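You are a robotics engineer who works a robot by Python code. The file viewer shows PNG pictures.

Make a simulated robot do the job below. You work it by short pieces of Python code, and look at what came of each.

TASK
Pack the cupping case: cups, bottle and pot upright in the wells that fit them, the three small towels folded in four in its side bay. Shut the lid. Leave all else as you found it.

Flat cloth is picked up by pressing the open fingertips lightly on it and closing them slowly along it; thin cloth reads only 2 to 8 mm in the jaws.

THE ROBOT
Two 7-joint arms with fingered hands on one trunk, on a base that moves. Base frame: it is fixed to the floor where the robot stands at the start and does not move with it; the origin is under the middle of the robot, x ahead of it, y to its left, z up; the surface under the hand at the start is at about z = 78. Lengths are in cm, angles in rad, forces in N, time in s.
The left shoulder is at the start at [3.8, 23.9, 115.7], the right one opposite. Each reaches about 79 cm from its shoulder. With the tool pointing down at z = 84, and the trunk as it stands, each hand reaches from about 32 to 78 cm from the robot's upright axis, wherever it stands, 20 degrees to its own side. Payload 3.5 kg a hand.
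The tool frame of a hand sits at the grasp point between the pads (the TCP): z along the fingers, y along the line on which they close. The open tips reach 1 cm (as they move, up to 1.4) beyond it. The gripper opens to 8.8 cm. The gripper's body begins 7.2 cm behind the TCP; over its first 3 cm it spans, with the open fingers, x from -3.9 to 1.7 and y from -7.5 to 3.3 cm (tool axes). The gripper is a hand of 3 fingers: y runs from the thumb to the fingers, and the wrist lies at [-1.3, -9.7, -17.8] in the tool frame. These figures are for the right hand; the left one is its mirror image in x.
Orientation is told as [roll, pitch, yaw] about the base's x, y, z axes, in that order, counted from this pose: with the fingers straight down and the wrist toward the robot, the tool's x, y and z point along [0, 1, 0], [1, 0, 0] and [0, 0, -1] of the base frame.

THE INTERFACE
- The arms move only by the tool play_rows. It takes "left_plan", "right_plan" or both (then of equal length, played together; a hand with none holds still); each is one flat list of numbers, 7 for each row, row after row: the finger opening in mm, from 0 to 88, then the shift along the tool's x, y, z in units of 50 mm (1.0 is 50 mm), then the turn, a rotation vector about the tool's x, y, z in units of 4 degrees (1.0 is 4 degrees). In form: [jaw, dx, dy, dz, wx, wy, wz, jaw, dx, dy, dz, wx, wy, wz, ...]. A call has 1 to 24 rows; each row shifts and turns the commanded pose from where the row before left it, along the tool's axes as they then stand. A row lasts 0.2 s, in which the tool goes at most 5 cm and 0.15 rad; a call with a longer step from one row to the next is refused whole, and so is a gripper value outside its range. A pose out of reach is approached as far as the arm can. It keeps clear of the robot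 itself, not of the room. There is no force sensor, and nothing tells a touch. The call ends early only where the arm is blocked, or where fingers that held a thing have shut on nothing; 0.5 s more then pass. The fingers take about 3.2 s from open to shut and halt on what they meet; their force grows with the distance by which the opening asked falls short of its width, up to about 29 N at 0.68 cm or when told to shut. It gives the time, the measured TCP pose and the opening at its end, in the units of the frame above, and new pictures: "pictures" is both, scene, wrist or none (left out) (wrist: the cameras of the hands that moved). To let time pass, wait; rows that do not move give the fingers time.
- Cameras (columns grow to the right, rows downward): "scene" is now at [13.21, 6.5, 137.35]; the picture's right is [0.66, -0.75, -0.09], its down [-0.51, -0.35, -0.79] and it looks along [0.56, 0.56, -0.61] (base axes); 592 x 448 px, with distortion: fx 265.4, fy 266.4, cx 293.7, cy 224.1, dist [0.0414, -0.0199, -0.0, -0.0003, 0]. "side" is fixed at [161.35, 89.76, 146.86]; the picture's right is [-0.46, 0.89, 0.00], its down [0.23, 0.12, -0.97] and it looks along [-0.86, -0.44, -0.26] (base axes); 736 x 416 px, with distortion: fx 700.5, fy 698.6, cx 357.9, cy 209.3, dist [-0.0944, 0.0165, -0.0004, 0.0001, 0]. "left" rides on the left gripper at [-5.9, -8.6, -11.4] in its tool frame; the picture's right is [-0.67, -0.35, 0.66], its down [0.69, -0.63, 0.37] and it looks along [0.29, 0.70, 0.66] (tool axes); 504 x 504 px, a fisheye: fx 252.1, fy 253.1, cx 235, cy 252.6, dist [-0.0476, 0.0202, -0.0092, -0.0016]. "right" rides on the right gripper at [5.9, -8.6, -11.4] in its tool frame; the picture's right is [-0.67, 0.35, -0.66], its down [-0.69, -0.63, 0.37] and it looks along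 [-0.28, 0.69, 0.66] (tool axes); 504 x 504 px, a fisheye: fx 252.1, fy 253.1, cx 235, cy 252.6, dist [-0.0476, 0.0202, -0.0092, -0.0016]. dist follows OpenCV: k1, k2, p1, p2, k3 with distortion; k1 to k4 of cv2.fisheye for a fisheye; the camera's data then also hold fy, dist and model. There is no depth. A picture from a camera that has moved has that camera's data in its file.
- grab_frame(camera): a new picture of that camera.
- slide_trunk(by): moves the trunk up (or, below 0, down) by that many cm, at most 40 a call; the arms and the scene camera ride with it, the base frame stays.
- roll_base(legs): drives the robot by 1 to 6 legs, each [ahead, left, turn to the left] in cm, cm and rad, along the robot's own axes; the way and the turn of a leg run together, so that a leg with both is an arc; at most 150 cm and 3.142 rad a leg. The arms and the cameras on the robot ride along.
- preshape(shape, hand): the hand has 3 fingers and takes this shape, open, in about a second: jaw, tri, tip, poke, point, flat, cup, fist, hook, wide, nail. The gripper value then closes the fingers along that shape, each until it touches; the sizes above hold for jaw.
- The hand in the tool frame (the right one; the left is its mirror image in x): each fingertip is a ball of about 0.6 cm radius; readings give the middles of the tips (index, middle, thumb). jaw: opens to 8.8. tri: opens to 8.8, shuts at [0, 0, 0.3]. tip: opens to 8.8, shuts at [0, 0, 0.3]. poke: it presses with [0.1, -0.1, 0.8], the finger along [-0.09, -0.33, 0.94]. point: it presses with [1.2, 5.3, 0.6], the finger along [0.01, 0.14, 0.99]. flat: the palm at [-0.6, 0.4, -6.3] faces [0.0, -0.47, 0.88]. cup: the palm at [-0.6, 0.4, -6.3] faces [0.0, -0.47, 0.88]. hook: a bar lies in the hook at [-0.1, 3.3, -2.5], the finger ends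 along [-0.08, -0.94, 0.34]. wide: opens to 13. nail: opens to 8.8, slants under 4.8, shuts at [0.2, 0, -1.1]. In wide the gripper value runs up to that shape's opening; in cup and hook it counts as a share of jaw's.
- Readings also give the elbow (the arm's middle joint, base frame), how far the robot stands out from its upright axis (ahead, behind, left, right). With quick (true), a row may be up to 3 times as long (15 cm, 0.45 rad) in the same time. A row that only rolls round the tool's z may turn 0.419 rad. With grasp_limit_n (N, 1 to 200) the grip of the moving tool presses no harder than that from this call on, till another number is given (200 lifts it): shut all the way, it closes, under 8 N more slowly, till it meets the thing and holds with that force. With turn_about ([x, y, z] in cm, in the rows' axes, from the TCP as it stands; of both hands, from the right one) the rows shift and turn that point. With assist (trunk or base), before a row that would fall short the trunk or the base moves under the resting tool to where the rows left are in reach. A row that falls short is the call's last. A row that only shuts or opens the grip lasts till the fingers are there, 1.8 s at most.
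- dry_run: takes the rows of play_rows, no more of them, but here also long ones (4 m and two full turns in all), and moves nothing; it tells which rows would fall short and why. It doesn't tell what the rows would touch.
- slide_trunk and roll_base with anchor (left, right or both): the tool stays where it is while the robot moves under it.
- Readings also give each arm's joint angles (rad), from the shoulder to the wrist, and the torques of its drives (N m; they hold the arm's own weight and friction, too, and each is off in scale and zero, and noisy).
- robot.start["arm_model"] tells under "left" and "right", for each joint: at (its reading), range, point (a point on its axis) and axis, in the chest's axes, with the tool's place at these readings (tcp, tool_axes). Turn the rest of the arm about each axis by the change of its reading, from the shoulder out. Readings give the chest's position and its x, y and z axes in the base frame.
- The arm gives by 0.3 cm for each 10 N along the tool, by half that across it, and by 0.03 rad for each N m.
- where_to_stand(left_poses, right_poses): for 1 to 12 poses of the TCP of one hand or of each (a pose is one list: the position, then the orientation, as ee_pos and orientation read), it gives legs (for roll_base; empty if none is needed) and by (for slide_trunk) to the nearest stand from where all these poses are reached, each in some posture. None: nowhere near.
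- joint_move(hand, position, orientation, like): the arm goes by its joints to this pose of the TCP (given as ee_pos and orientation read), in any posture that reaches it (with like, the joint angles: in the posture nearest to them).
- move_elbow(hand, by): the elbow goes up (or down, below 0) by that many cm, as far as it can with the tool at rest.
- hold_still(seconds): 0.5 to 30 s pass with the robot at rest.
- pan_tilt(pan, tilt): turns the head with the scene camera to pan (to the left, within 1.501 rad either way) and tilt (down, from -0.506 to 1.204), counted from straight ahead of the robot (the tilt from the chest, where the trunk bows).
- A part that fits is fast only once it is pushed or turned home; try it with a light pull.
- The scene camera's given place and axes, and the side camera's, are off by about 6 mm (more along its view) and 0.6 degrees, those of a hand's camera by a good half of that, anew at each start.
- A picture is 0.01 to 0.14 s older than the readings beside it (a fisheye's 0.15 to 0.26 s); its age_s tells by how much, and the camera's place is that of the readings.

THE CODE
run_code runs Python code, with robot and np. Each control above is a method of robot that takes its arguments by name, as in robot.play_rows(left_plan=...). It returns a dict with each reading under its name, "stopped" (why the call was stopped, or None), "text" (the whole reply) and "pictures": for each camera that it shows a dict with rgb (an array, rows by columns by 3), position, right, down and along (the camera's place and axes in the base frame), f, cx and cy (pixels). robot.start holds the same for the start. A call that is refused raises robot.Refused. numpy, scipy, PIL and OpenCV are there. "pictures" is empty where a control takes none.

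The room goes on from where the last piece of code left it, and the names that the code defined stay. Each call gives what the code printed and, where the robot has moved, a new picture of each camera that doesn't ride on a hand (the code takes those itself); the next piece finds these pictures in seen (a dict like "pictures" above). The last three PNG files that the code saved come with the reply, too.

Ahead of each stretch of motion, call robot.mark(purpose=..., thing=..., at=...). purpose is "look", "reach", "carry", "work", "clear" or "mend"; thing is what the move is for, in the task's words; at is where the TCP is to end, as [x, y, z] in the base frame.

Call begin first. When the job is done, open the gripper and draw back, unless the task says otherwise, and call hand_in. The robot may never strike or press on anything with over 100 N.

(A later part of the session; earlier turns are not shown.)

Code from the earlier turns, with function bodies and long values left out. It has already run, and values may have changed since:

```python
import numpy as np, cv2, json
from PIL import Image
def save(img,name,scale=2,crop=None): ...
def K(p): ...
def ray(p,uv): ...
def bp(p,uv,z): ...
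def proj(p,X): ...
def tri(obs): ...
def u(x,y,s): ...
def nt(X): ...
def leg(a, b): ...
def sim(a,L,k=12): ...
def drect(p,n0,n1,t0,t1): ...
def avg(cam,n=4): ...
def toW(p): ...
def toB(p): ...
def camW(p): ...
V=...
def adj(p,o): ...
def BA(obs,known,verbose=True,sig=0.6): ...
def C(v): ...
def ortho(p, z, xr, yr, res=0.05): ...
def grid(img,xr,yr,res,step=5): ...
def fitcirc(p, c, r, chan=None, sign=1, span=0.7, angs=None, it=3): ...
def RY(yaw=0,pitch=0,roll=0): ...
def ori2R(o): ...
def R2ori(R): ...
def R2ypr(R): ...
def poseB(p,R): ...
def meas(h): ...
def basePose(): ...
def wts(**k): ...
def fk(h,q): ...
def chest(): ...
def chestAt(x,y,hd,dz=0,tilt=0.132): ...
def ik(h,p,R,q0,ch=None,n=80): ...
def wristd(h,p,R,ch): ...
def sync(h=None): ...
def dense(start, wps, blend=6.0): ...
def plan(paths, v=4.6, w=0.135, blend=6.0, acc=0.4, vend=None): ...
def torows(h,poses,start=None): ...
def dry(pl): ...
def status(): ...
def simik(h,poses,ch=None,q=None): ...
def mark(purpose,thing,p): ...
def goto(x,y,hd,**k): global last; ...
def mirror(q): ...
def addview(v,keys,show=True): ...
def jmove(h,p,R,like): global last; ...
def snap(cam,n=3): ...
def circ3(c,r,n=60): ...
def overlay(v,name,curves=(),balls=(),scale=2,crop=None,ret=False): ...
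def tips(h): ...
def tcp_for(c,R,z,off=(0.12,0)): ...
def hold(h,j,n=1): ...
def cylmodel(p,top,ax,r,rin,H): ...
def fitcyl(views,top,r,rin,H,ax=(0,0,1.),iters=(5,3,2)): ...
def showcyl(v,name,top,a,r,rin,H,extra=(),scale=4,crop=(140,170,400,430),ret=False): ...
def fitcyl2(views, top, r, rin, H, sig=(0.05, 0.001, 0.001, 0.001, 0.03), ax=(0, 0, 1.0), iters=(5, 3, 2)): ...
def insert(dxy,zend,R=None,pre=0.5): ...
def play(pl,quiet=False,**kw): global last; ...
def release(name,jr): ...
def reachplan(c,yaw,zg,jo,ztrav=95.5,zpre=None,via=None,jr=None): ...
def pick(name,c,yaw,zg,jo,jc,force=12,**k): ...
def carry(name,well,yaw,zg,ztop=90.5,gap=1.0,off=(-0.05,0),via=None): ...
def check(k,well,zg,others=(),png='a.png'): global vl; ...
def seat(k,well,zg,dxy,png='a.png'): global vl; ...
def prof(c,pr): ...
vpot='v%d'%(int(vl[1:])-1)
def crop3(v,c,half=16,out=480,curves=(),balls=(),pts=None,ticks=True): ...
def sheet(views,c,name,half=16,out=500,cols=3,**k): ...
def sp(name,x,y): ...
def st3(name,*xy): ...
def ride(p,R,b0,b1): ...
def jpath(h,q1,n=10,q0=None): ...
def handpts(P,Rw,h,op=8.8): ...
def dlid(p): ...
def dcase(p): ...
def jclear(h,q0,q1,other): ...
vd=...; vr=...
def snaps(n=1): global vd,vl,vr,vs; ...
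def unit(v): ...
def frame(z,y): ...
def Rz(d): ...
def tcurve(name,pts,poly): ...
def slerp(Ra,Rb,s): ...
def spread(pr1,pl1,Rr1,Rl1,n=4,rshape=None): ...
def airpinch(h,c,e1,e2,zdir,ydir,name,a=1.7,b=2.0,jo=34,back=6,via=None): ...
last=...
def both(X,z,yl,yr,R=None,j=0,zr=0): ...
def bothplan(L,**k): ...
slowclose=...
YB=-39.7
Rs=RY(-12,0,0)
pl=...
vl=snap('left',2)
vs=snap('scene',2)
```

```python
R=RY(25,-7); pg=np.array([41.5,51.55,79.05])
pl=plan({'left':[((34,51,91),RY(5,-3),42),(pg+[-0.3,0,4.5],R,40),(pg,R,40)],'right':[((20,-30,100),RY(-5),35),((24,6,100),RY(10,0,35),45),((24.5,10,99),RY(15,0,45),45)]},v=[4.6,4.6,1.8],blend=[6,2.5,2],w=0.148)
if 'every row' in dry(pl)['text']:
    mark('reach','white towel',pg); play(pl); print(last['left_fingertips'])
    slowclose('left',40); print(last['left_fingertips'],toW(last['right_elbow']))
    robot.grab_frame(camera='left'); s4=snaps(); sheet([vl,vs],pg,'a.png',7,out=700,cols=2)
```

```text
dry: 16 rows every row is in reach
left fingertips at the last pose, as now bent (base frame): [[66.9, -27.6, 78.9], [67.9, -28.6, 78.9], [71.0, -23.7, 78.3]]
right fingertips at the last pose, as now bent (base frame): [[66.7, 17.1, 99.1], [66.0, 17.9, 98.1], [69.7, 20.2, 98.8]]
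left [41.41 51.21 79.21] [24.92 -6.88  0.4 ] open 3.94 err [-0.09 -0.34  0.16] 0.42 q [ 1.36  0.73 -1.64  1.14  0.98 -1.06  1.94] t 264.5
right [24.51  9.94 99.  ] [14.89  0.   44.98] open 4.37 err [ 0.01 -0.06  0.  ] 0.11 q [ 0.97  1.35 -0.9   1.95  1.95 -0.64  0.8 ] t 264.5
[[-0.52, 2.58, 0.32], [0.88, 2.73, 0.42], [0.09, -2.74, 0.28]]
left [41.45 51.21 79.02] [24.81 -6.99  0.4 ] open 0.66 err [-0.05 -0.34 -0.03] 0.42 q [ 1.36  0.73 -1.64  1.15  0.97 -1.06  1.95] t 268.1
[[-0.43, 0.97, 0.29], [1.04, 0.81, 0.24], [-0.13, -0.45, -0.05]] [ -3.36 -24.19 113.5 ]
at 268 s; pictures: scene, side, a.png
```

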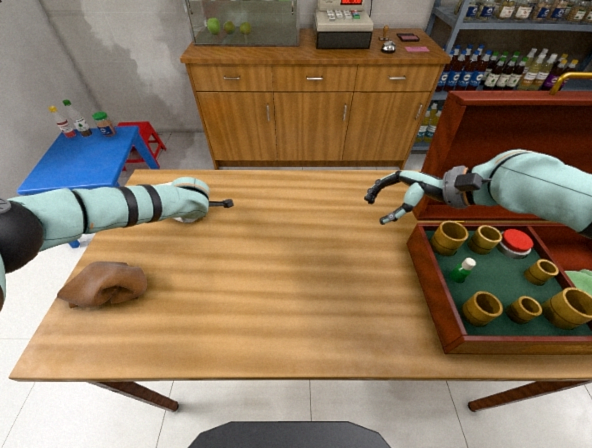

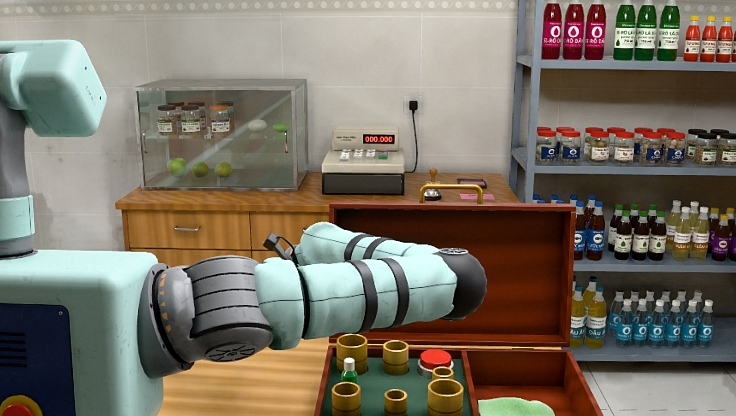

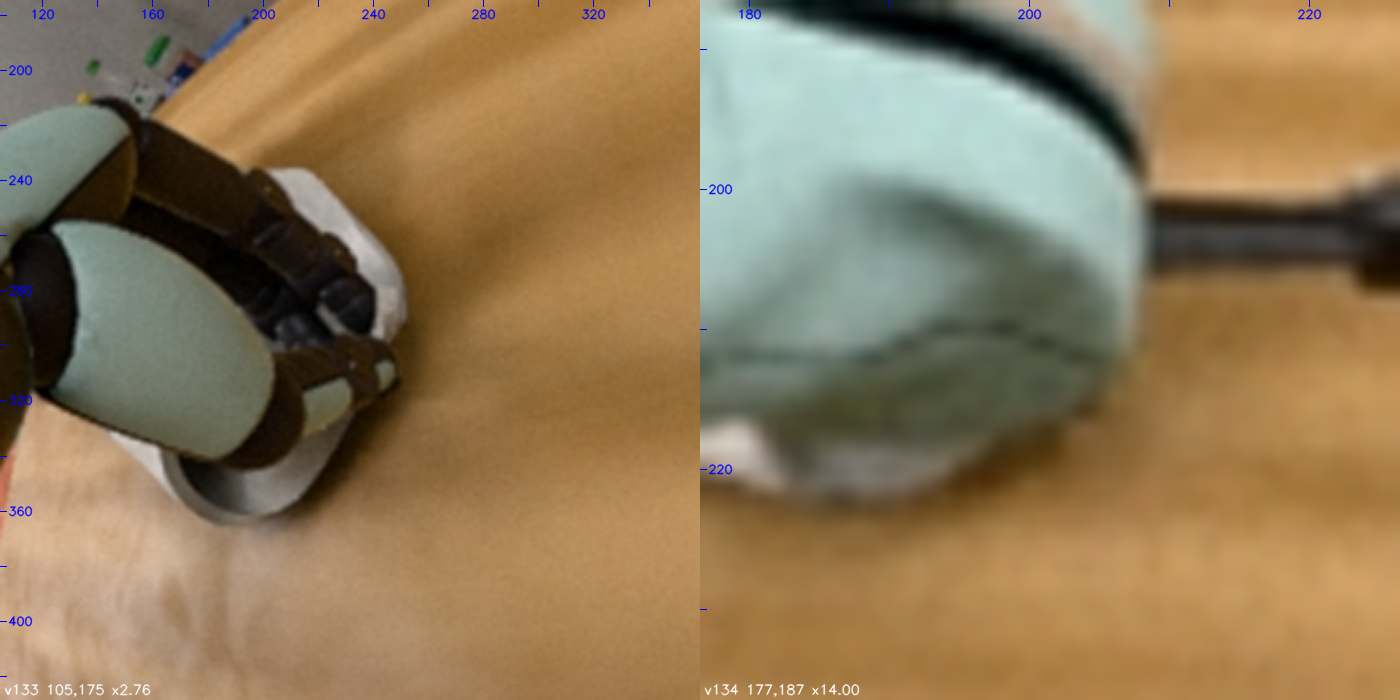

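```python
status()
```

```text
        [0, 0, 0],
        [0, 0, 2]]], shape=(504, 504, 3), dtype=uint8)}, 'v131': {'position': array([-10.25,  25.76, 135.51]), 'right': array([ 0.01, -1.  , -0.  ]), 'down': array([-0.75, -0.  , -0.66]), 'along': array([ 0.66,  0.01, -0.75]), 'f': 265.4, 'cx': 293.7, 'cy': 224.1, 'fy': 266.4, 'dist': array([ 0.04, -0.02, -0.  , -0.  ,  0.  ]), 'model': 'radial', 'age_s': 0.025, 'rgb': array([[[ 50,  46,  42],
        [123, 118, 112],
        [150, 146, 138],
        ...,
        [  8,   4,   1],
        [ 20,  19,  14],
        [ 58,  60,  52]],

       [[ 35,  31,  28],
        [ 72,  67,  62],
        [134, 129, 122],
        ...,
        [ 27,  24,  18],
        [ 42,  41,  34],
        [ 88,  92,  82]],

       [[ 47,  44,  41],
        [ 61,  56,  52],
        [122, 116, 110],
        ...,
        [ 56,  56,  46],
        [ 58,  58,  48],
        [ 90,  91,  80]],

       ...,

       [[248, 247, 246],
        [250, 248, 246],
        [240, 238, 234],
        ...,
        [225, 221, 216],
        [226, 222, 216],
        [226, 222, 214]],

       [[248, 246, 242],
        [246, 242, 240],
        [224, 220, 214],
        ...,
        [223, 220, 214],
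        [224, 221, 214],
        [224, 220, 213]],

       [[248, 245, 242],
        [230, 226, 223],
        [220, 216, 214],
        ...,
        [221, 219, 212],
        [220, 218, 212],
        [222, 219, 213]]], shape=(448, 592, 3), dtype=uint8)}, 'v132': {'position': array([ 17.21,   4.01, 111.23]), 'right': array([ 0.58, -0.82, -0.01]), 'down': array([-0.55, -0.38, -0.74]), 'along': array([ 0.6 ,  0.44, -0.67]), 'f': 252.1, 'cx': 235.0, 'cy': 252.6, 'fy': 253.1, 'dist': array([-0.05,  0.02, -0.01, -0.  ]), 'model': 'fisheye', 'age_s': 0.205, 'rgb': array([[[1, 3, 1],
        [0, 0, 0],
        [0, 0, 0],
        ...,
        [3, 0, 0],
        [7, 1, 6],
        [2, 0, 1]],

       [[1, 0, 0],
        [3, 3, 0],
        [2, 3, 0],
        ...,
        [1, 0, 0],
        [2, 3, 2],
        [1, 3, 3]],

       [[1, 2, 3],
        [4, 3, 3],
        [3, 2, 3],
        ...,
        [6, 7, 4],
        [3, 5, 1],
        [0, 3, 1]],

       ...,

       [[0, 2, 3],
        [0, 1, 1],
        [0, 0, 0],
        ...,
        [0, 0, 0],
        [0, 0, 0],
        [2, 2, 2]],

       [[0, 0, 0],
        [0, 0, 0],
        [0, 0, 0],
        ...,
        [0, 0, 0],
        [0, 1, 0],
        [5, 5, 5]],

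       [[0, 0, 0],
        [0, 0, 0],
        [0, 0, 0],
        ...,
        [1, 0, 0],
        [0, 0, 0],
        [1, 2, 0]]], shape=(504, 504, 3), dtype=uint8)}, 'v133': {'position': array([34.91, 41.68, 89.23]), 'right': array([ 0.04, -0.72, -0.7 ]), 'down': array([-0.82,  0.38, -0.44]), 'along': array([ 0.58,  0.59, -0.57]), 'f': 252.1, 'cx': 235.0, 'cy': 252.6, 'fy': 253.1, 'dist': array([-0.05,  0.02, -0.01, -0.  ]), 'model': 'fisheye', 'age_s': 0.213, 'rgb': array([[[2, 0, 1],
        [1, 1, 0],
        [3, 2, 1],
        ...,
        [0, 0, 2],
        [0, 0, 0],
        [3, 3, 3]],

       [[0, 0, 2],
        [0, 1, 1],
        [0, 0, 0],
        ...,
        [2, 1, 1],
        [2, 2, 2],
        [1, 3, 3]],

       [[0, 0, 0],
        [0, 0, 0],
        [0, 0, 0],
        ...,
        [2, 2, 2],
        [0, 0, 0],
        [0, 0, 1]],

       ...,

       [[3, 2, 1],
        [1, 1, 1],
        [0, 0, 0],
        ...,
        [1, 0, 1],
        [0, 0, 0],
        [0, 0, 0]],

       [[0, 0, 0],
        [0, 0, 0],
        [0, 1, 0],
        ...,
        [0, 0, 0],
        [0, 0, 0],
        [0, 0, 0]],

       [[0, 0, 1],
        [1, 1, 1],
        [4, 4, 5],
        ...,
        [0, 0, 0],
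        [0, 0, 1],
        [0, 1, 0]]], shape=(504, 504, 3), dtype=uint8)}, 'v134': {'position': array([-10.13,  25.79, 135.43]), 'right': array([ 0.01, -1.  , -0.  ]), 'down': array([-0.76, -0.01, -0.66]), 'along': array([ 0.66,  0.01, -0.76]), 'f': 265.4, 'cx': 293.7, 'cy': 224.1, 'fy': 266.4, 'dist': array([ 0.04, -0.02, -0.  , -0.  ,  0.  ]), 'model': 'radial', 'age_s': 0.027, 'rgb': array([[[ 50,  45,  40],
        [114, 112, 106],
        [150, 146, 140],
        ...,
        [ 17,  14,   5],
        [ 22,  17,   9],
        [ 50,  46,  38]],

       [[ 43,  41,  35],
        [ 78,  77,  70],
        [137, 134, 126],
        ...,
        [ 46,  46,  37],
        [ 47,  46,  37],
        [ 80,  78,  69]],

       [[ 97,  94,  88],
        [124, 121, 113],
        [141, 138, 130],
        ...,
        [ 72,  69,  62],
        [ 65,  62,  53],
        [ 80,  79,  69]],

       ...,

       [[252, 250, 250],
        [250, 248, 245],
        [219, 215, 212],
        ...,
        [227, 220, 216],
        [224, 219, 213],
        [228, 224, 217]],

       [[251, 250, 245],
        [243, 243, 236],
        [216, 215, 210],
        ...,
        [227, 222, 217],
        [226, 220, 215],
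        [227, 222, 219]],

       [[253, 251, 246],
        [240, 240, 234],
        [234, 235, 228],
        ...,
        [223, 217, 210],
        [227, 220, 215],
        [225, 218, 215]]], shape=(448, 592, 3), dtype=uint8)}, 'v135': {'position': array([-89.52, -17.34, 146.86]), 'right': array([ 0.06, -1.  ,  0.  ]), 'down': array([-0.26, -0.02, -0.97]), 'along': array([ 0.96,  0.06, -0.26]), 'f': 700.5, 'cx': 357.9, 'cy': 209.3, 'fy': 698.6, 'dist': array([-0.09,  0.02, -0.  ,  0.  ,  0.  ]), 'model': 'radial', 'age_s': 0.077, 'rgb': array([[[185, 184, 180],
        [184, 182, 178],
        [184, 183, 178],
        ...,
        [128, 124, 116],
        [126, 123, 114],
        [125, 122, 113]],

       [[187, 186, 180],
        [184, 183, 177],
        [185, 183, 177],
        ...,
        [135, 132, 122],
        [135, 131, 122],
        [134, 131, 122]],

       [[187, 185, 177],
        [185, 183, 175],
        [181, 179, 170],
        ...,
        [131, 129, 118],
        [134, 130, 121],
        [132, 128, 119]],

       ...,

       [[ 99,  72,   5],
        [104,  67,  11],
        [102,  44,   6],
        ...,
        [178, 177, 173],
        [176, 174, 169],
        [177, 175, 171]],

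       [[ 99,  72,   7],
        [106,  63,  12],
        [ 94,  30,   0],
        ...,
        [177, 176, 171],
        [176, 174, 170],
        [176, 175, 170]],

       [[100,  71,   7],
        [104,  58,  11],
        [ 93,  25,   0],
        ...,
        [175, 175, 170],
        [175, 175, 170],
        [177, 176, 171]]], shape=(416, 736, 3), dtype=uint8)}} is not a callable object
left [41.45 51.21 79.02] [24.81 -6.99  0.4 ] open 0.66 err [-0.05 -0.34 -0.03] 0.42 q [ 1.36  0.73 -1.64  1.15  0.97 -1.06  1.95] elbow [  8.9   60.97 109.8 ]
right [24.56  9.95 99.  ] [14.89  0.   44.98] open 4.37 err [ 0.06 -0.05  0.  ] 0.11 q [ 0.97  1.36 -0.9   1.96  1.95 -0.64  0.81] elbow [ -3.36 -24.19 113.5 ]
t 268.1 stopped None
at 268 s; pictures: none, as the robot has not moved
```

```python
snaps(2)
a=cv2.resize(V[vs]['rgb'],None,fx=2,fy=2,interpolation=cv2.INTER_CUBIC); Image.fromarray(a).save('a.png')
Image.fromarray(np.hstack([V[vl]['rgb'],V[vr]['rgb']])).save('b.png')
save(V[vd]['rgb'],'c.png',2)
```

```text
at 268 s; pictures: a.png, b.png, c.png
```

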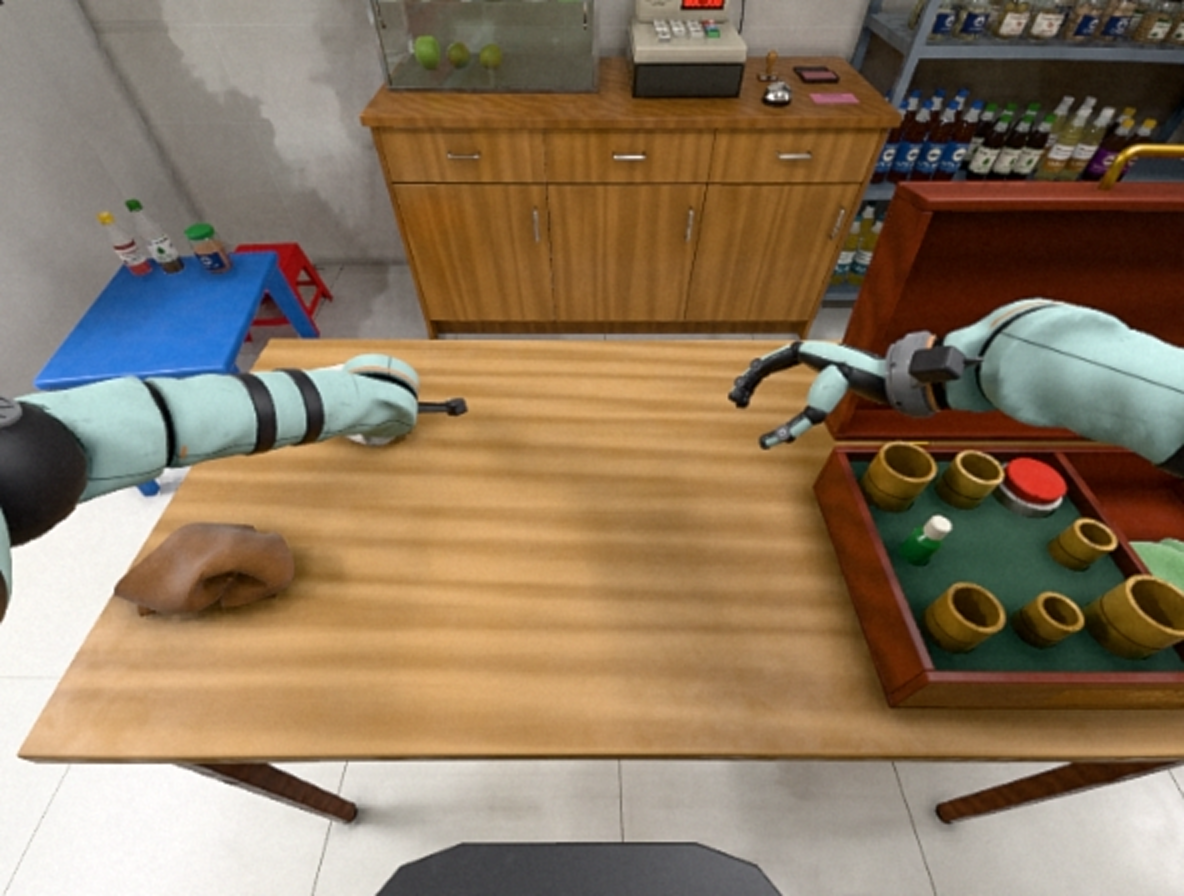

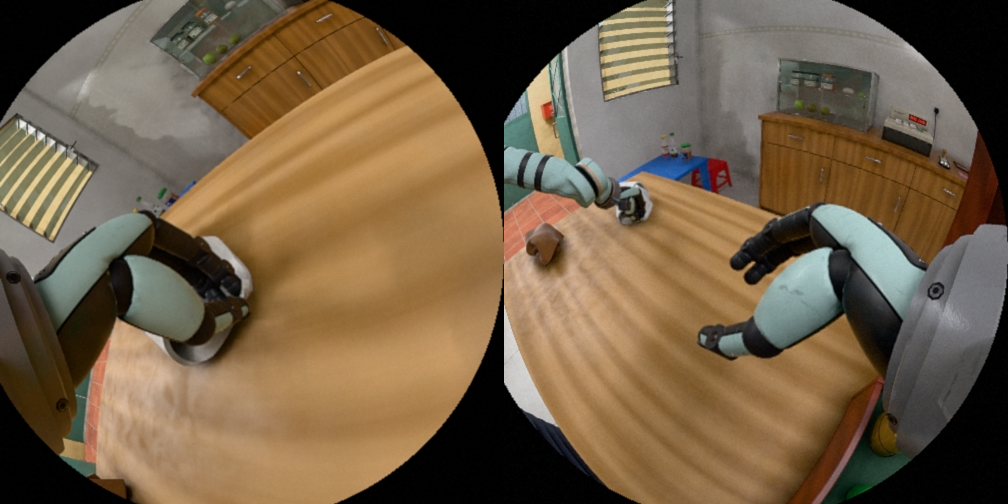

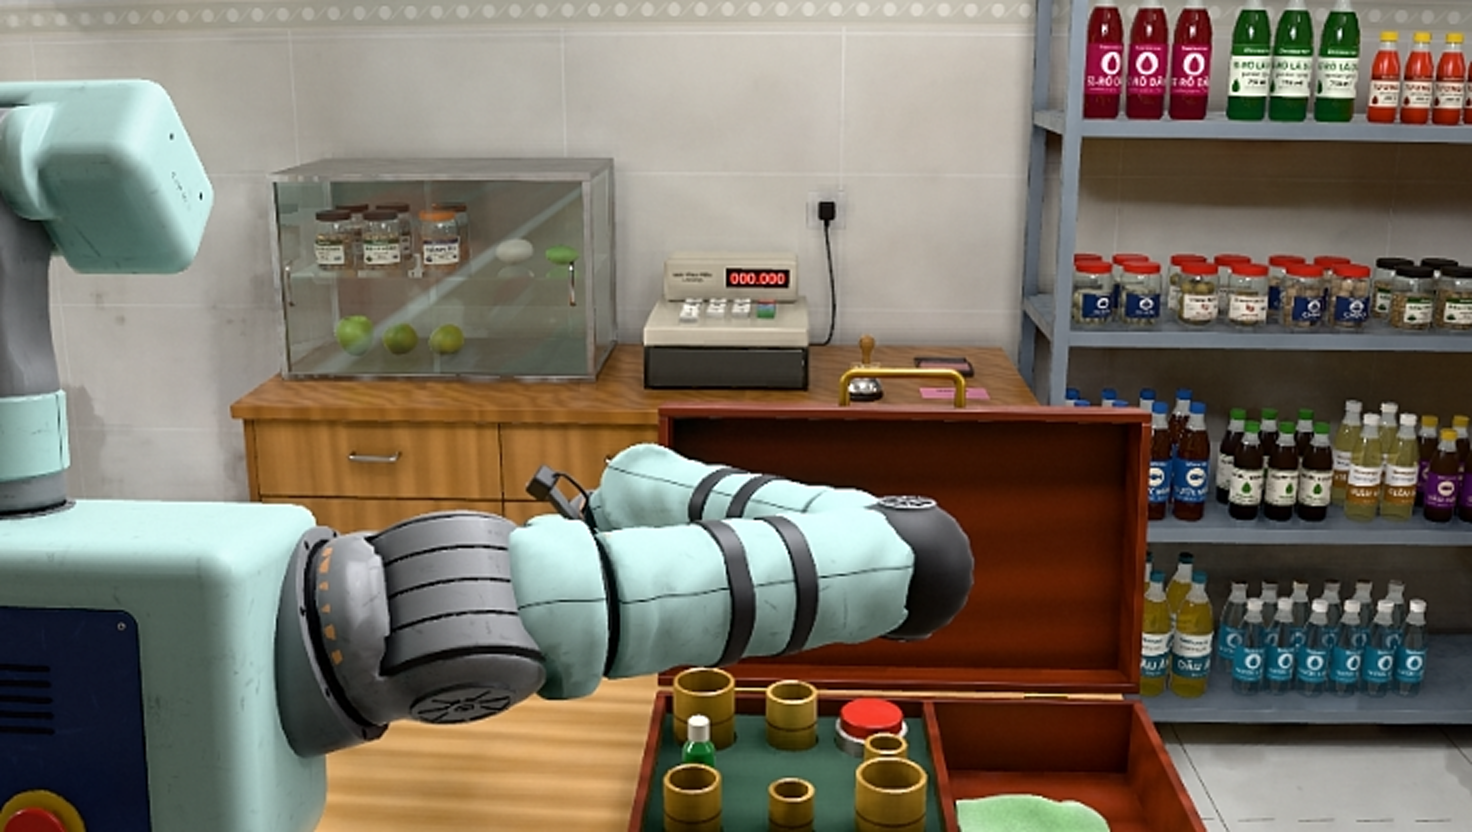

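```python
pl=plan({'left':[((40.5,50.5,88),RY(22,-5),0),((34,43,105),RY(10,0),0),((24,32,113),RY(0,0),0)]},v=[3,3.5,2.8],blend=8,acc=0.25)
if 'every row' in dry(pl)['text']:
    mark('carry','white towel',(24,32,113)); play(pl)
    last=robot.hold_still(seconds=1.0)
    robot.grab_frame(camera='right'); vs_=snaps(1)
    sheet([vr,vl,vs],(24,32,97),'a.png',half=22,out=600)
    Image.fromarray(np.hstack([V[vl]['rgb'],V[vr]['rgb']])).save('b.png')
    status()
```

```text
dry: 17 rows every row is in reach
left fingertips at the last pose, as now bent (base frame): [[76.1, -0.9, 112.6], [76.9, -2.1, 112.7], [77.5, -0.6, 112.9]]
left [ 23.96  31.84 112.95] [ 0.11  0.11 -0.11] open 0.16 err [-0.04 -0.16 -0.05] 0.2 q [ 2.09  0.96 -1.45  1.93  1.91 -1.66  1.96] t 272.7
left [ 23.99  31.84 112.95] [ 0.11  0.11 -0.11] open 0.16 err [-0.01 -0.16 -0.05] 0.2 q [ 2.09  0.96 -1.45  1.93  1.91 -1.66  1.96] elbow [  5.64  60.76 131.8 ]
right [24.56  9.94 98.99] [14.89  0.   44.98] open 4.37 err [ 0.06 -0.06 -0.01] 0.11 q [ 0.97  1.35 -0.9   1.95  1.95 -0.64  0.8 ] elbow [ -3.36 -24.19 113.5 ]
t 273.9 stopped None
at 275 s; pictures: scene, side, a.png, b.png
```

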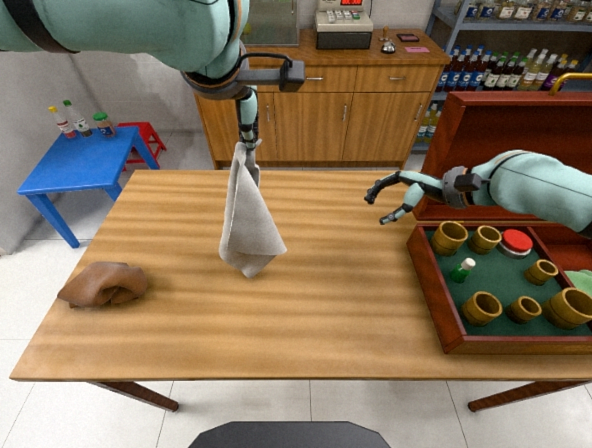

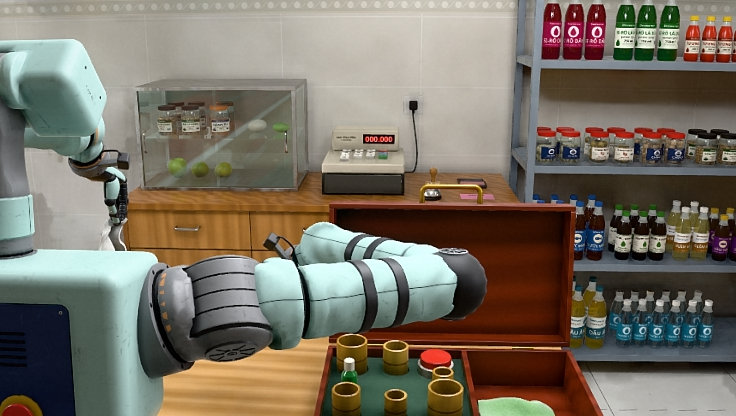

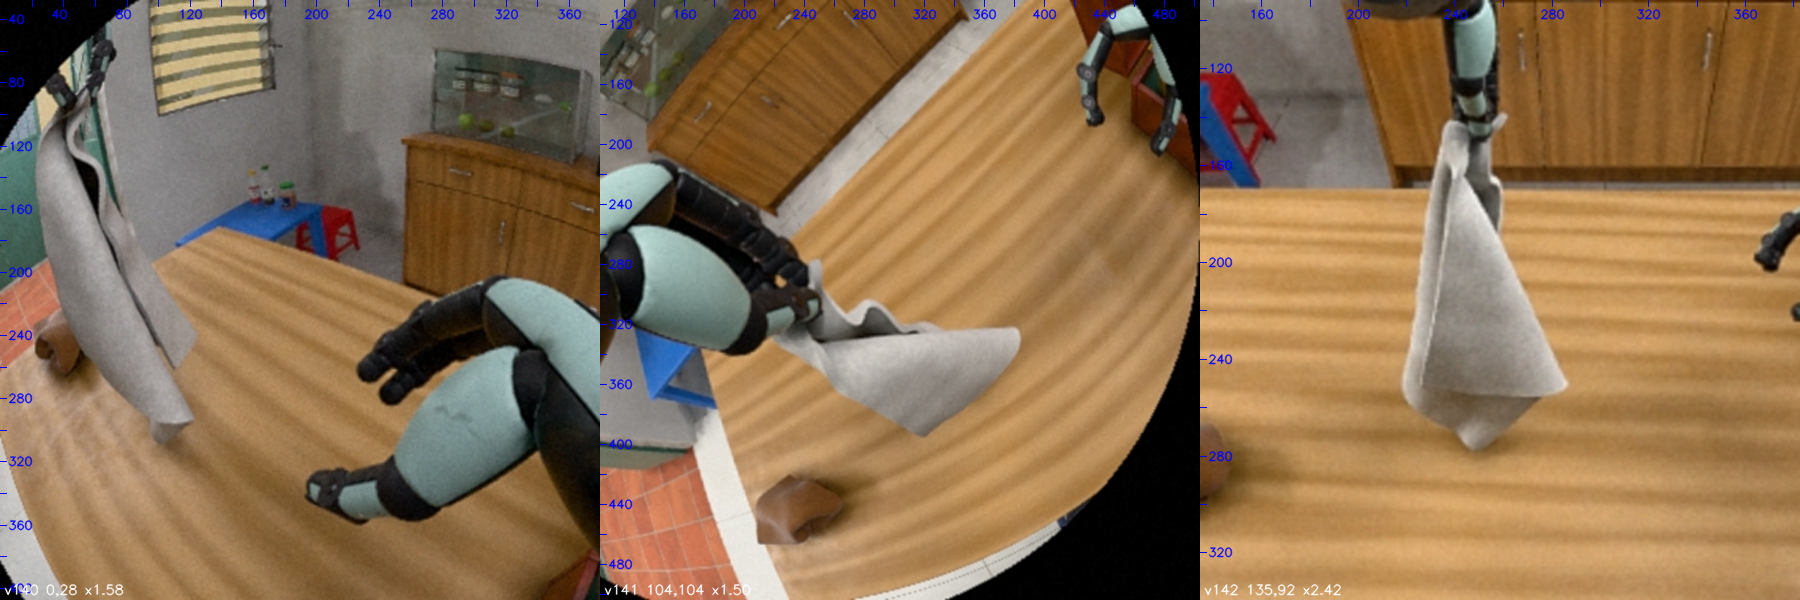

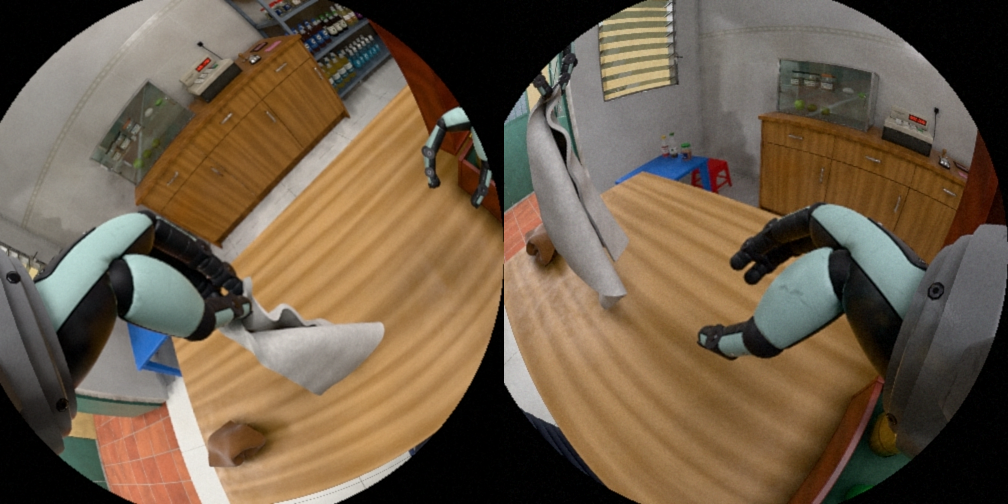

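```python
snaps(3)
sheet([vr,vl,vs],(23,31,106),'a.png',half=10,out=660)
sheet([vr,vl,vs],(22,30,92),'b.png',half=14,out=660)
```

```text
at 275 s; pictures: a.png, b.png
```

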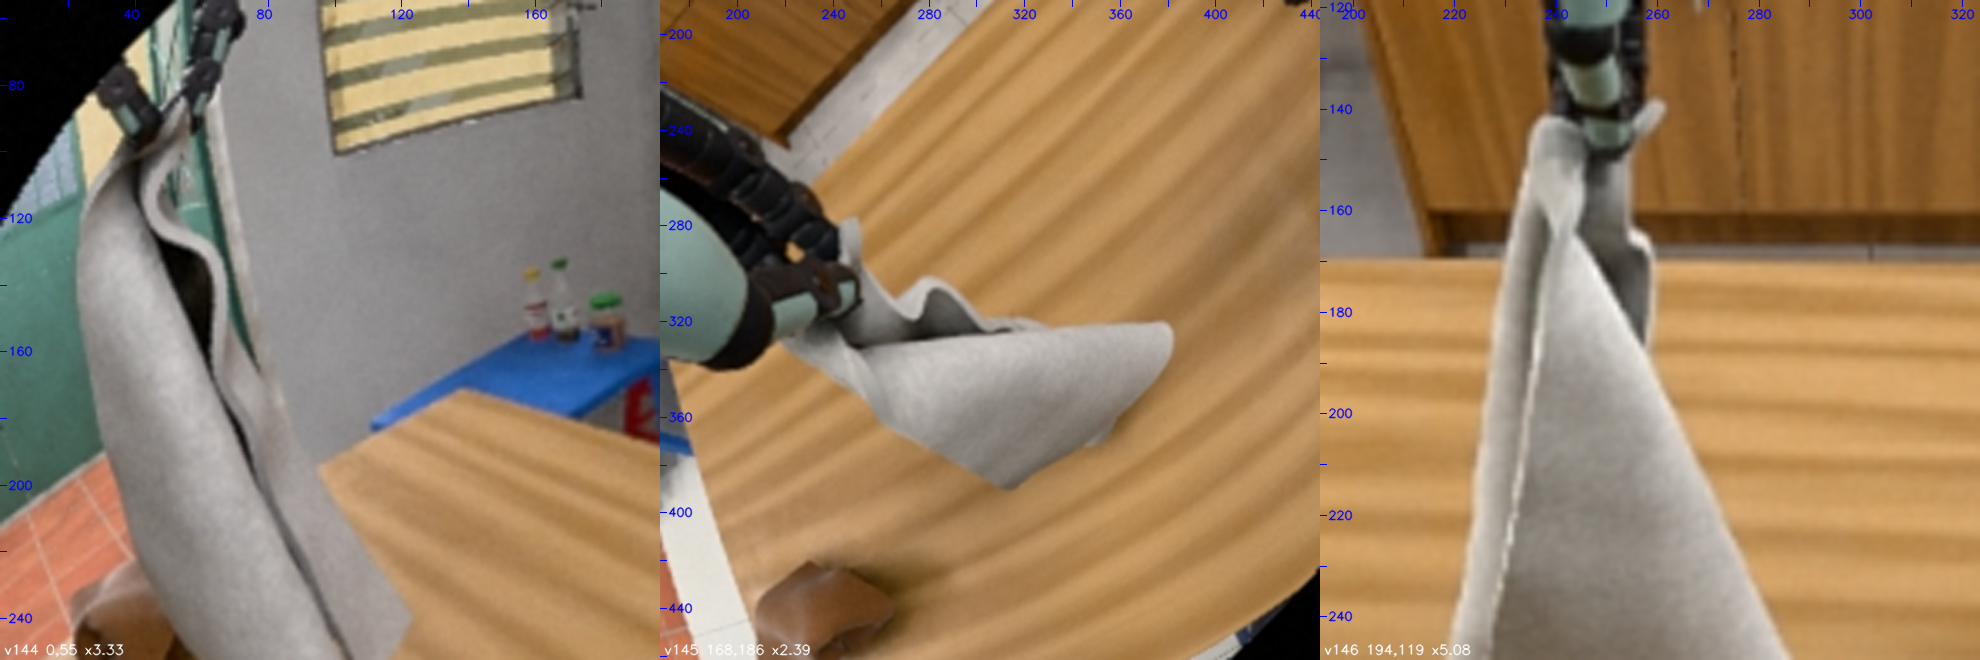

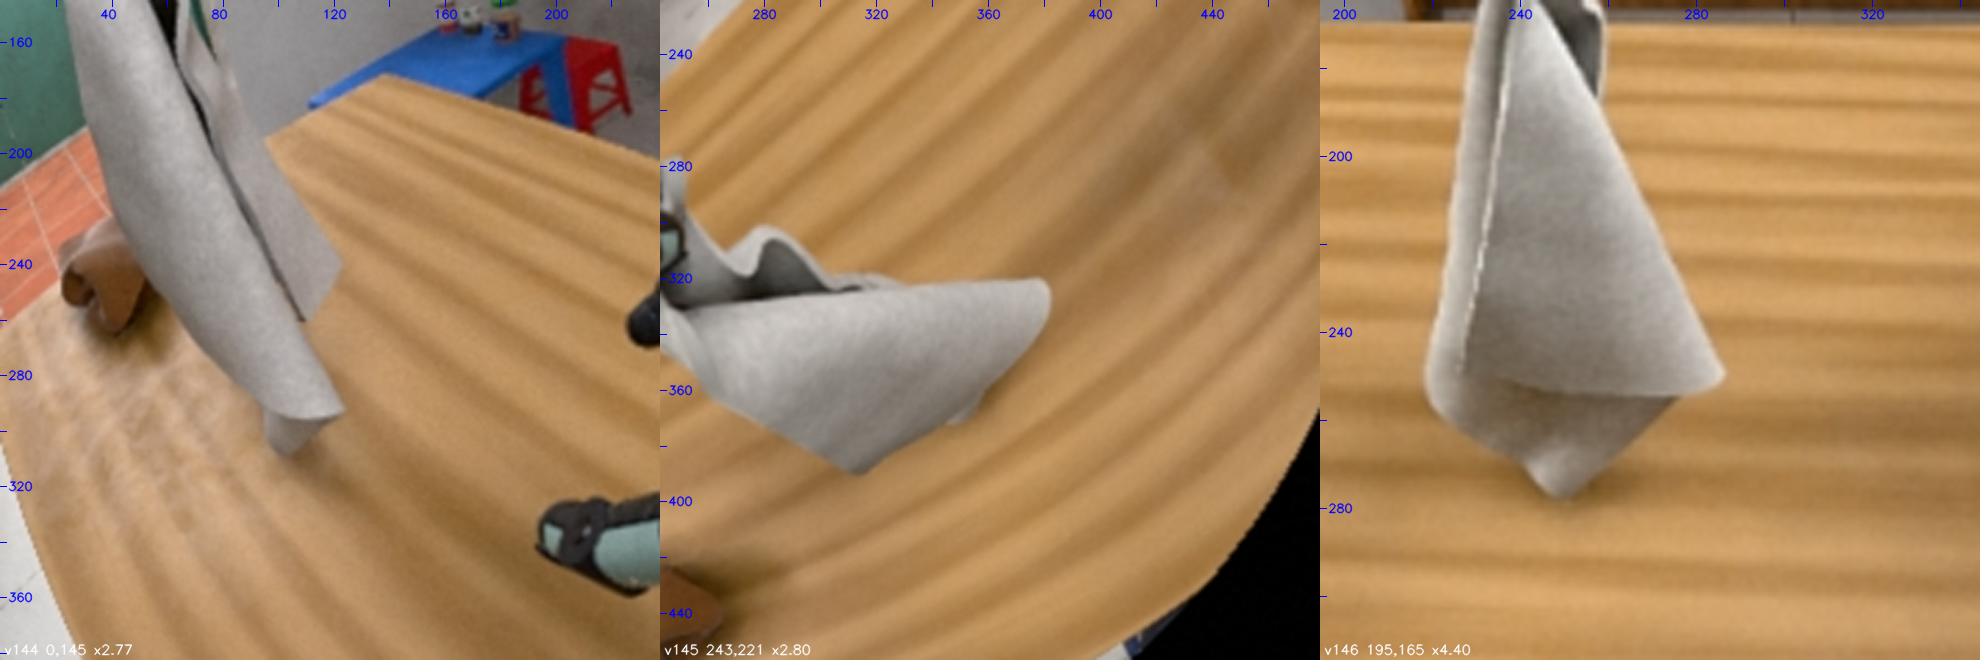

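```python
print('Rfold');st3('b.png',(343,411),(1050,295),(1722,375))
print('bottom');st3('b.png',(285,453),(960,420),(1560,495))
print('B');st3('b.png',(858,472),(1463,375))
print('tip');st3('a.png',(185,100),(847,222),(1657,106))
print('A1');st3('a.png',(150,215),(915,316))
print('A2');st3('a.png',(213,255),(935,283),(1641,238))
print('edge A'); E=tcurve('a.png',[(160,150),(148,190),(165,232),(215,270),(220,320),(218,380),(232,420),(250,460)],[(850,235),(870,280),(900,310),(915,316),(922,295),(935,283),(950,292),(965,308),(985,322),(1010,324),(1040,327)])
for q in [(342,265),(305,320)]:
    p_,uv=sp('b.png',*q); d=ray(p_,uv)[0]
    for t in (30,33,36,39,42): 
        X=p_['position']+d*t; print(q,t,X,round(np.linalg.norm(X-[24,32,112.6]),1),proj(C(vl),X)[0],proj(C(vs),X)[0])
```

```text
Rfold
[23.26 27.09 86.94] [0.68, 0.76, 0.08]
bottom
[21.48 36.4  77.93] [0.16, 0.5, 0.37]
B
[20.26 38.85 91.47] [0.28, 0.28]
tip
[ 24.76  30.46 113.12] [0.09, 0.1, 0.03]
A1
[ 23.26  31.45 109.93] [0.08, 0.08]
A2
[ 25.04  31.32 107.88] [0.1, 0.28, 0.31]
edge A
(160, 150) [ 23.99  31.23 111.9 ] [0.01, 0.01] [867. 273.]
(148, 190) [ 23.44  31.47 110.78] [0.0, 0.0] [893. 303.]
(165, 232) [ 23.73  31.54 109.2 ] [0.0, 0.0] [918. 307.]
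(215, 270) [ 25.08  31.43 107.27] [0.0, 0.0] [934. 284.]
(220, 320) [ 24.87  31.55 105.57] [0.0, 0.0] [958. 301.]
(218, 380) [ 24.2   31.49 103.7 ] [0.0, 0.0] [992. 323.]
(232, 420) [ 24.2   31.25 102.24] [0.0, 0.0] [1012.  324.]
(250, 460) [ 24.33  31.13 100.64] [0.0, 0.0] [1028.  326.]
(342, 265) 30 [26.68 26.95 94.02] 19.4 [356.34 292.65] [286.37 216.88]
(342, 265) 33 [27.61 29.24 92.32] 20.8 [342.56 302.32] [275.93 218.87]
(342, 265) 36 [28.55 31.52 90.62] 22.4 [330.23 310.63] [266.17 220.73]
(342, 265) 39 [29.48 33.81 88.92] 24.4 [319.21 317.8 ] [257.   222.48]
(342, 265) 42 [30.41 36.1  87.22] 26.5 [309.36 324.01] [248.39 224.12]
(305, 320) 30 [24.14 26.93 92.84] 20.4 [370.03 309.37] [286.27 230.07]
(305, 320) 33 [24.82 29.21 91.02] 21.8 [356.67 319.53] [275.68 232.94]
(305, 320) 36 [25.49 31.5  89.2 ] 23.5 [344.67 328.23] [265.74 235.63]
(305, 320) 39 [26.17 33.79 87.38] 25.4 [333.9  335.72] [256.41 238.16]
(305, 320) 42 [26.85 36.07 85.56] 27.5 [324.25 342.19] [247.62 240.55]
at 275 s; pictures: none, as the robot has not moved
```

```python
pl=plan({'right':[((30.5,20.5,94.5),RY(22,0,52),40)]},v=3.5)
if 'every row' in dry(pl)['text']:
    mark('reach','white towel',(26.5,33,91)); play(pl)
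    robot.grab_frame(camera='right'); snaps(3)
    sheet([vr,vl,vs],(25,32,94),'a.png',half=12,out=660)
    save(V[vr]['rgb'],'b.png',2)
```

```text
dry: 5 rows every row is in reach
right fingertips at the last pose, as now bent (base frame): [[65.1, 4.5, 94.7], [64.5, 5.1, 93.6], [68.8, 8.8, 94.4]]
right [30.56 20.48 94.52] [22.    0.11 52.08] open 3.94 err [ 0.06 -0.02  0.02] 0.14 q [ 1.06  0.89 -0.95  1.53  2.06 -0.72  0.58] t 276.6
at 277 s; pictures: scene, side, a.png, b.png
```

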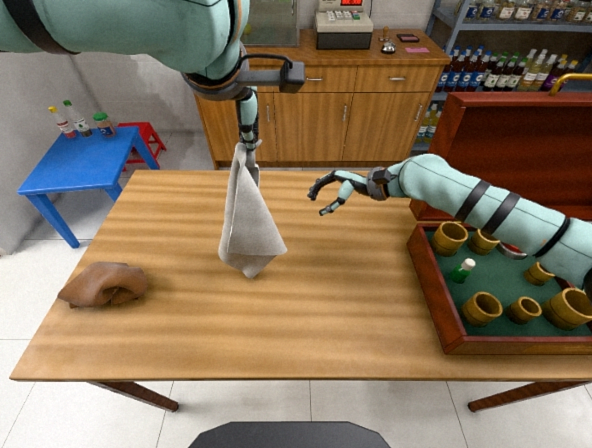

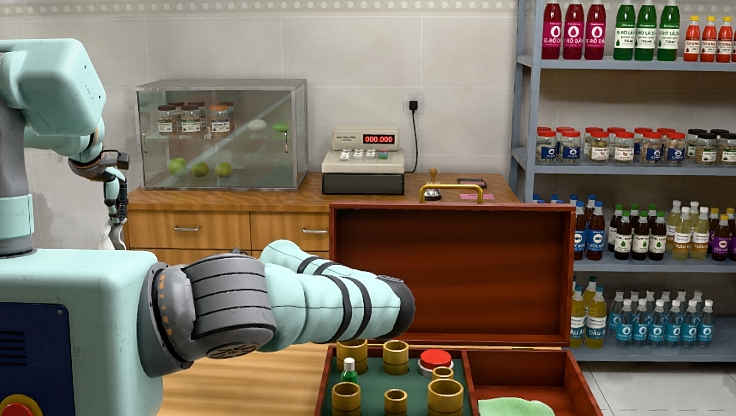

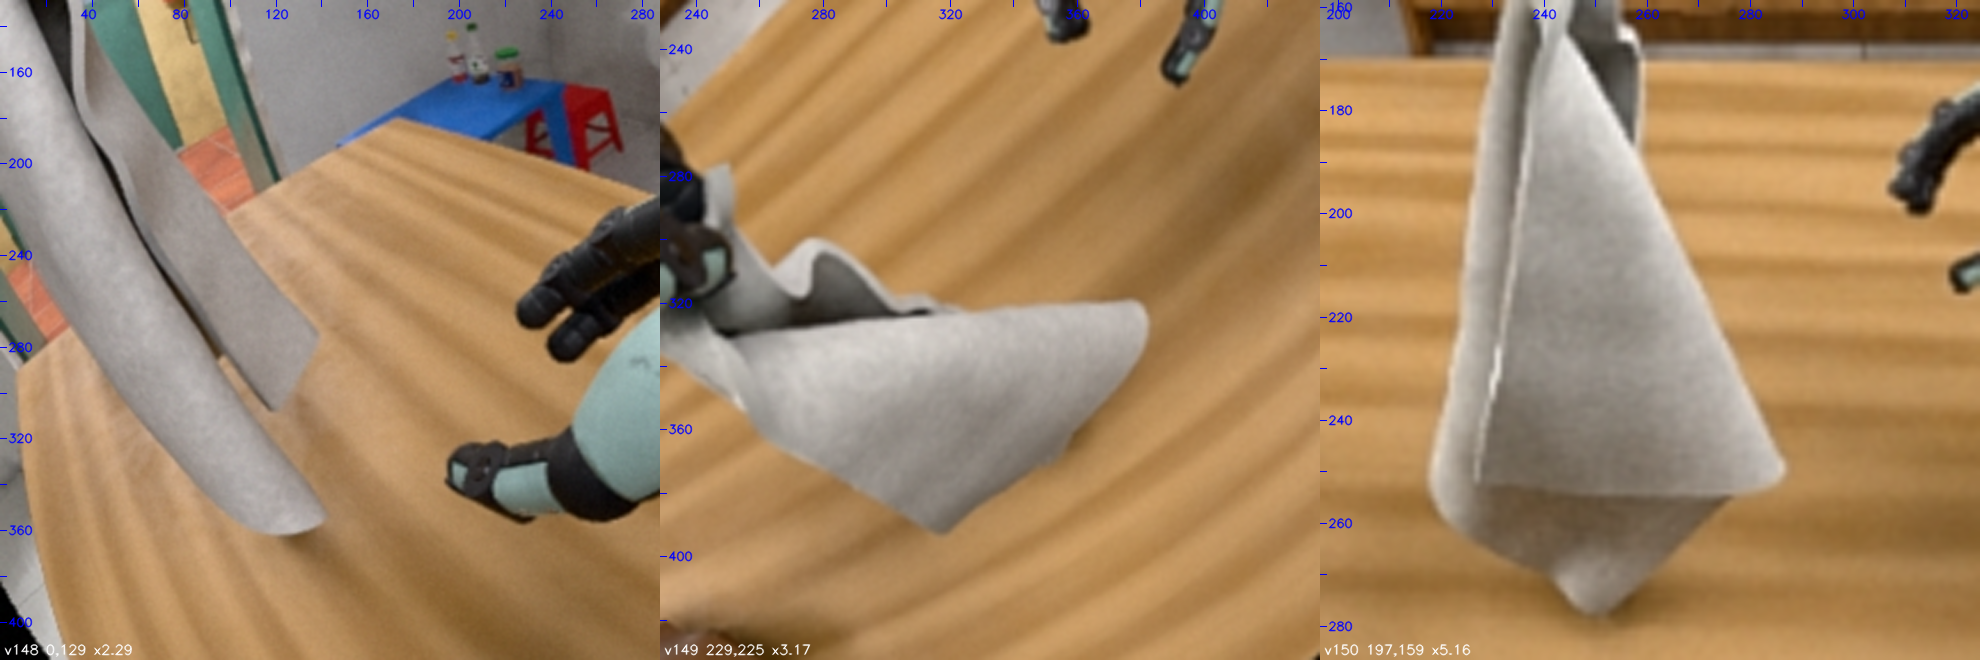

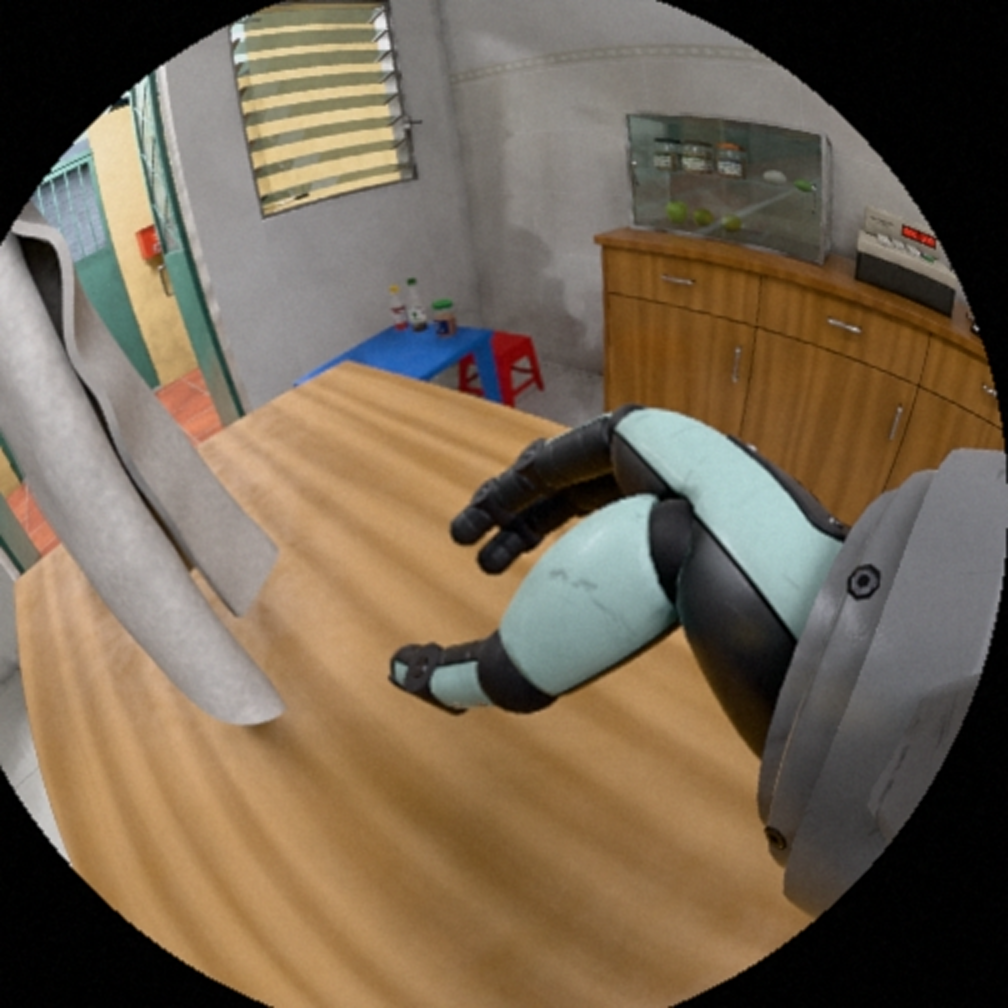

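```python
oldb=[(110.0,260.3),(123.3,240.5)]
cA,e=tri([sp('a.png',273,411),(C('v144'),oldb[0])]); print(cA,e)
cF,e=tri([sp('a.png',319,338),(C('v144'),oldb[1])]); print(cF,e)
print('Rfold');cR=st3('a.png',(324,520),(1147,318),(1785,468))
print(C(vr)['position'],C('v144')['position'])
for q in [(273,411),(220,357),(140,235)]:
    p_,uv=sp('a.png',*q); d=ray(p_,uv)[0]
    for Y in (30,31,32,33,34):
        X=p_['position']+d*(Y-p_['position'][1])/d[1]; print(q,X,round(np.linalg.norm(X-[24.76,30.46,113.12]),1),proj(C(vl),X)[0],proj(C(vs),X)[0])
```

```text
[25.38 31.1  89.54] [0.07, 0.07]
[29.22 33.24 89.44] [0.13, 0.13]
Rfold
[23.51 27.1  86.74] [0.68, 0.82, 0.22]
[ 24.68  12.42 105.98] [ 17.38   4.05 111.03]
(273, 411) [25.32 30.   90.59] 22.5 [351.12 320.72] [272.41 232.63]
(273, 411) [25.36 31.   89.72] 23.4 [347.06 326.03] [268.03 234.99]
(273, 411) [25.4  32.   88.84] 24.3 [343.17 331.02] [263.75 237.3 ]
(273, 411) [25.43 33.   87.97] 25.3 [339.44 335.71] [259.57 239.55]
(273, 411) [25.47 34.   87.09] 26.3 [335.88 340.12] [255.48 241.76]
(220, 357) [24.76 30.   94.13] 19.0 [346.23 320.2 ] [271.24 223.89]
(220, 357) [24.77 31.   93.45] 19.7 [341.54 326.08] [266.54 225.98]
(220, 357) [24.77 32.   92.78] 20.4 [337.01 331.62] [261.93 228.04]
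(220, 357) [24.78 33.   92.1 ] 21.2 [332.66 336.85] [257.41 230.05]
(220, 357) [24.78 34.   91.43] 22.0 [328.47 341.79] [252.96 232.03]
(140, 235) [24.5  30.   99.62] 13.5 [332.89 314.58] [269.34 205.76]
(140, 235) [24.49 31.   99.25] 13.9 [326.72 321.38] [264.11 207.12]
(140, 235) [24.48 32.   98.89] 14.3 [320.72 327.85] [258.93 208.47]
(140, 235) [24.47 33.   98.53] 14.8 [314.89 333.99] [253.81 209.8 ]
(140, 235) [24.46 34.   98.17] 15.4 [309.24 339.82] [248.74 211.12]
at 277 s; pictures: none, as the robot has not moved
```

```python
Rg=RY(0,0,62)
pl=plan({'right':[((27.9,27.0,90.6),RY(5,0,60),37),((26.7,31.2,88.9),Rg,36),((26.9,32.9,91.3),Rg,35)]},v=[3,2,1.5],blend=1.5)
if 'every row' in dry(pl)['text']:
    mark('reach','white towel',(26.9,32.9,91.3)); play(pl)
    robot.grab_frame(camera='right'); snaps(1)
    sheet([vr,vl,vs],(26,32,92),'a.png',half=9,out=660,balls=[(toW(p),0.6) for p in last['right_fingertips']])
```

```text
dry: 9 rows every row is in reach
right fingertips at the last pose, as now bent (base frame): [[72.8, -4.5, 91.6], [72.6, -3.9, 90.4], [77.5, -2.1, 91.2]]
right [26.94 32.97 91.32] [ 0.28  0.29 61.88] open 3.59 err [0.04 0.07 0.02] 0.42 q [ 0.78  0.48 -0.81  1.75  0.7  -0.73  1.77] t 279.4
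at 281 s; pictures: scene, side, a.png
```

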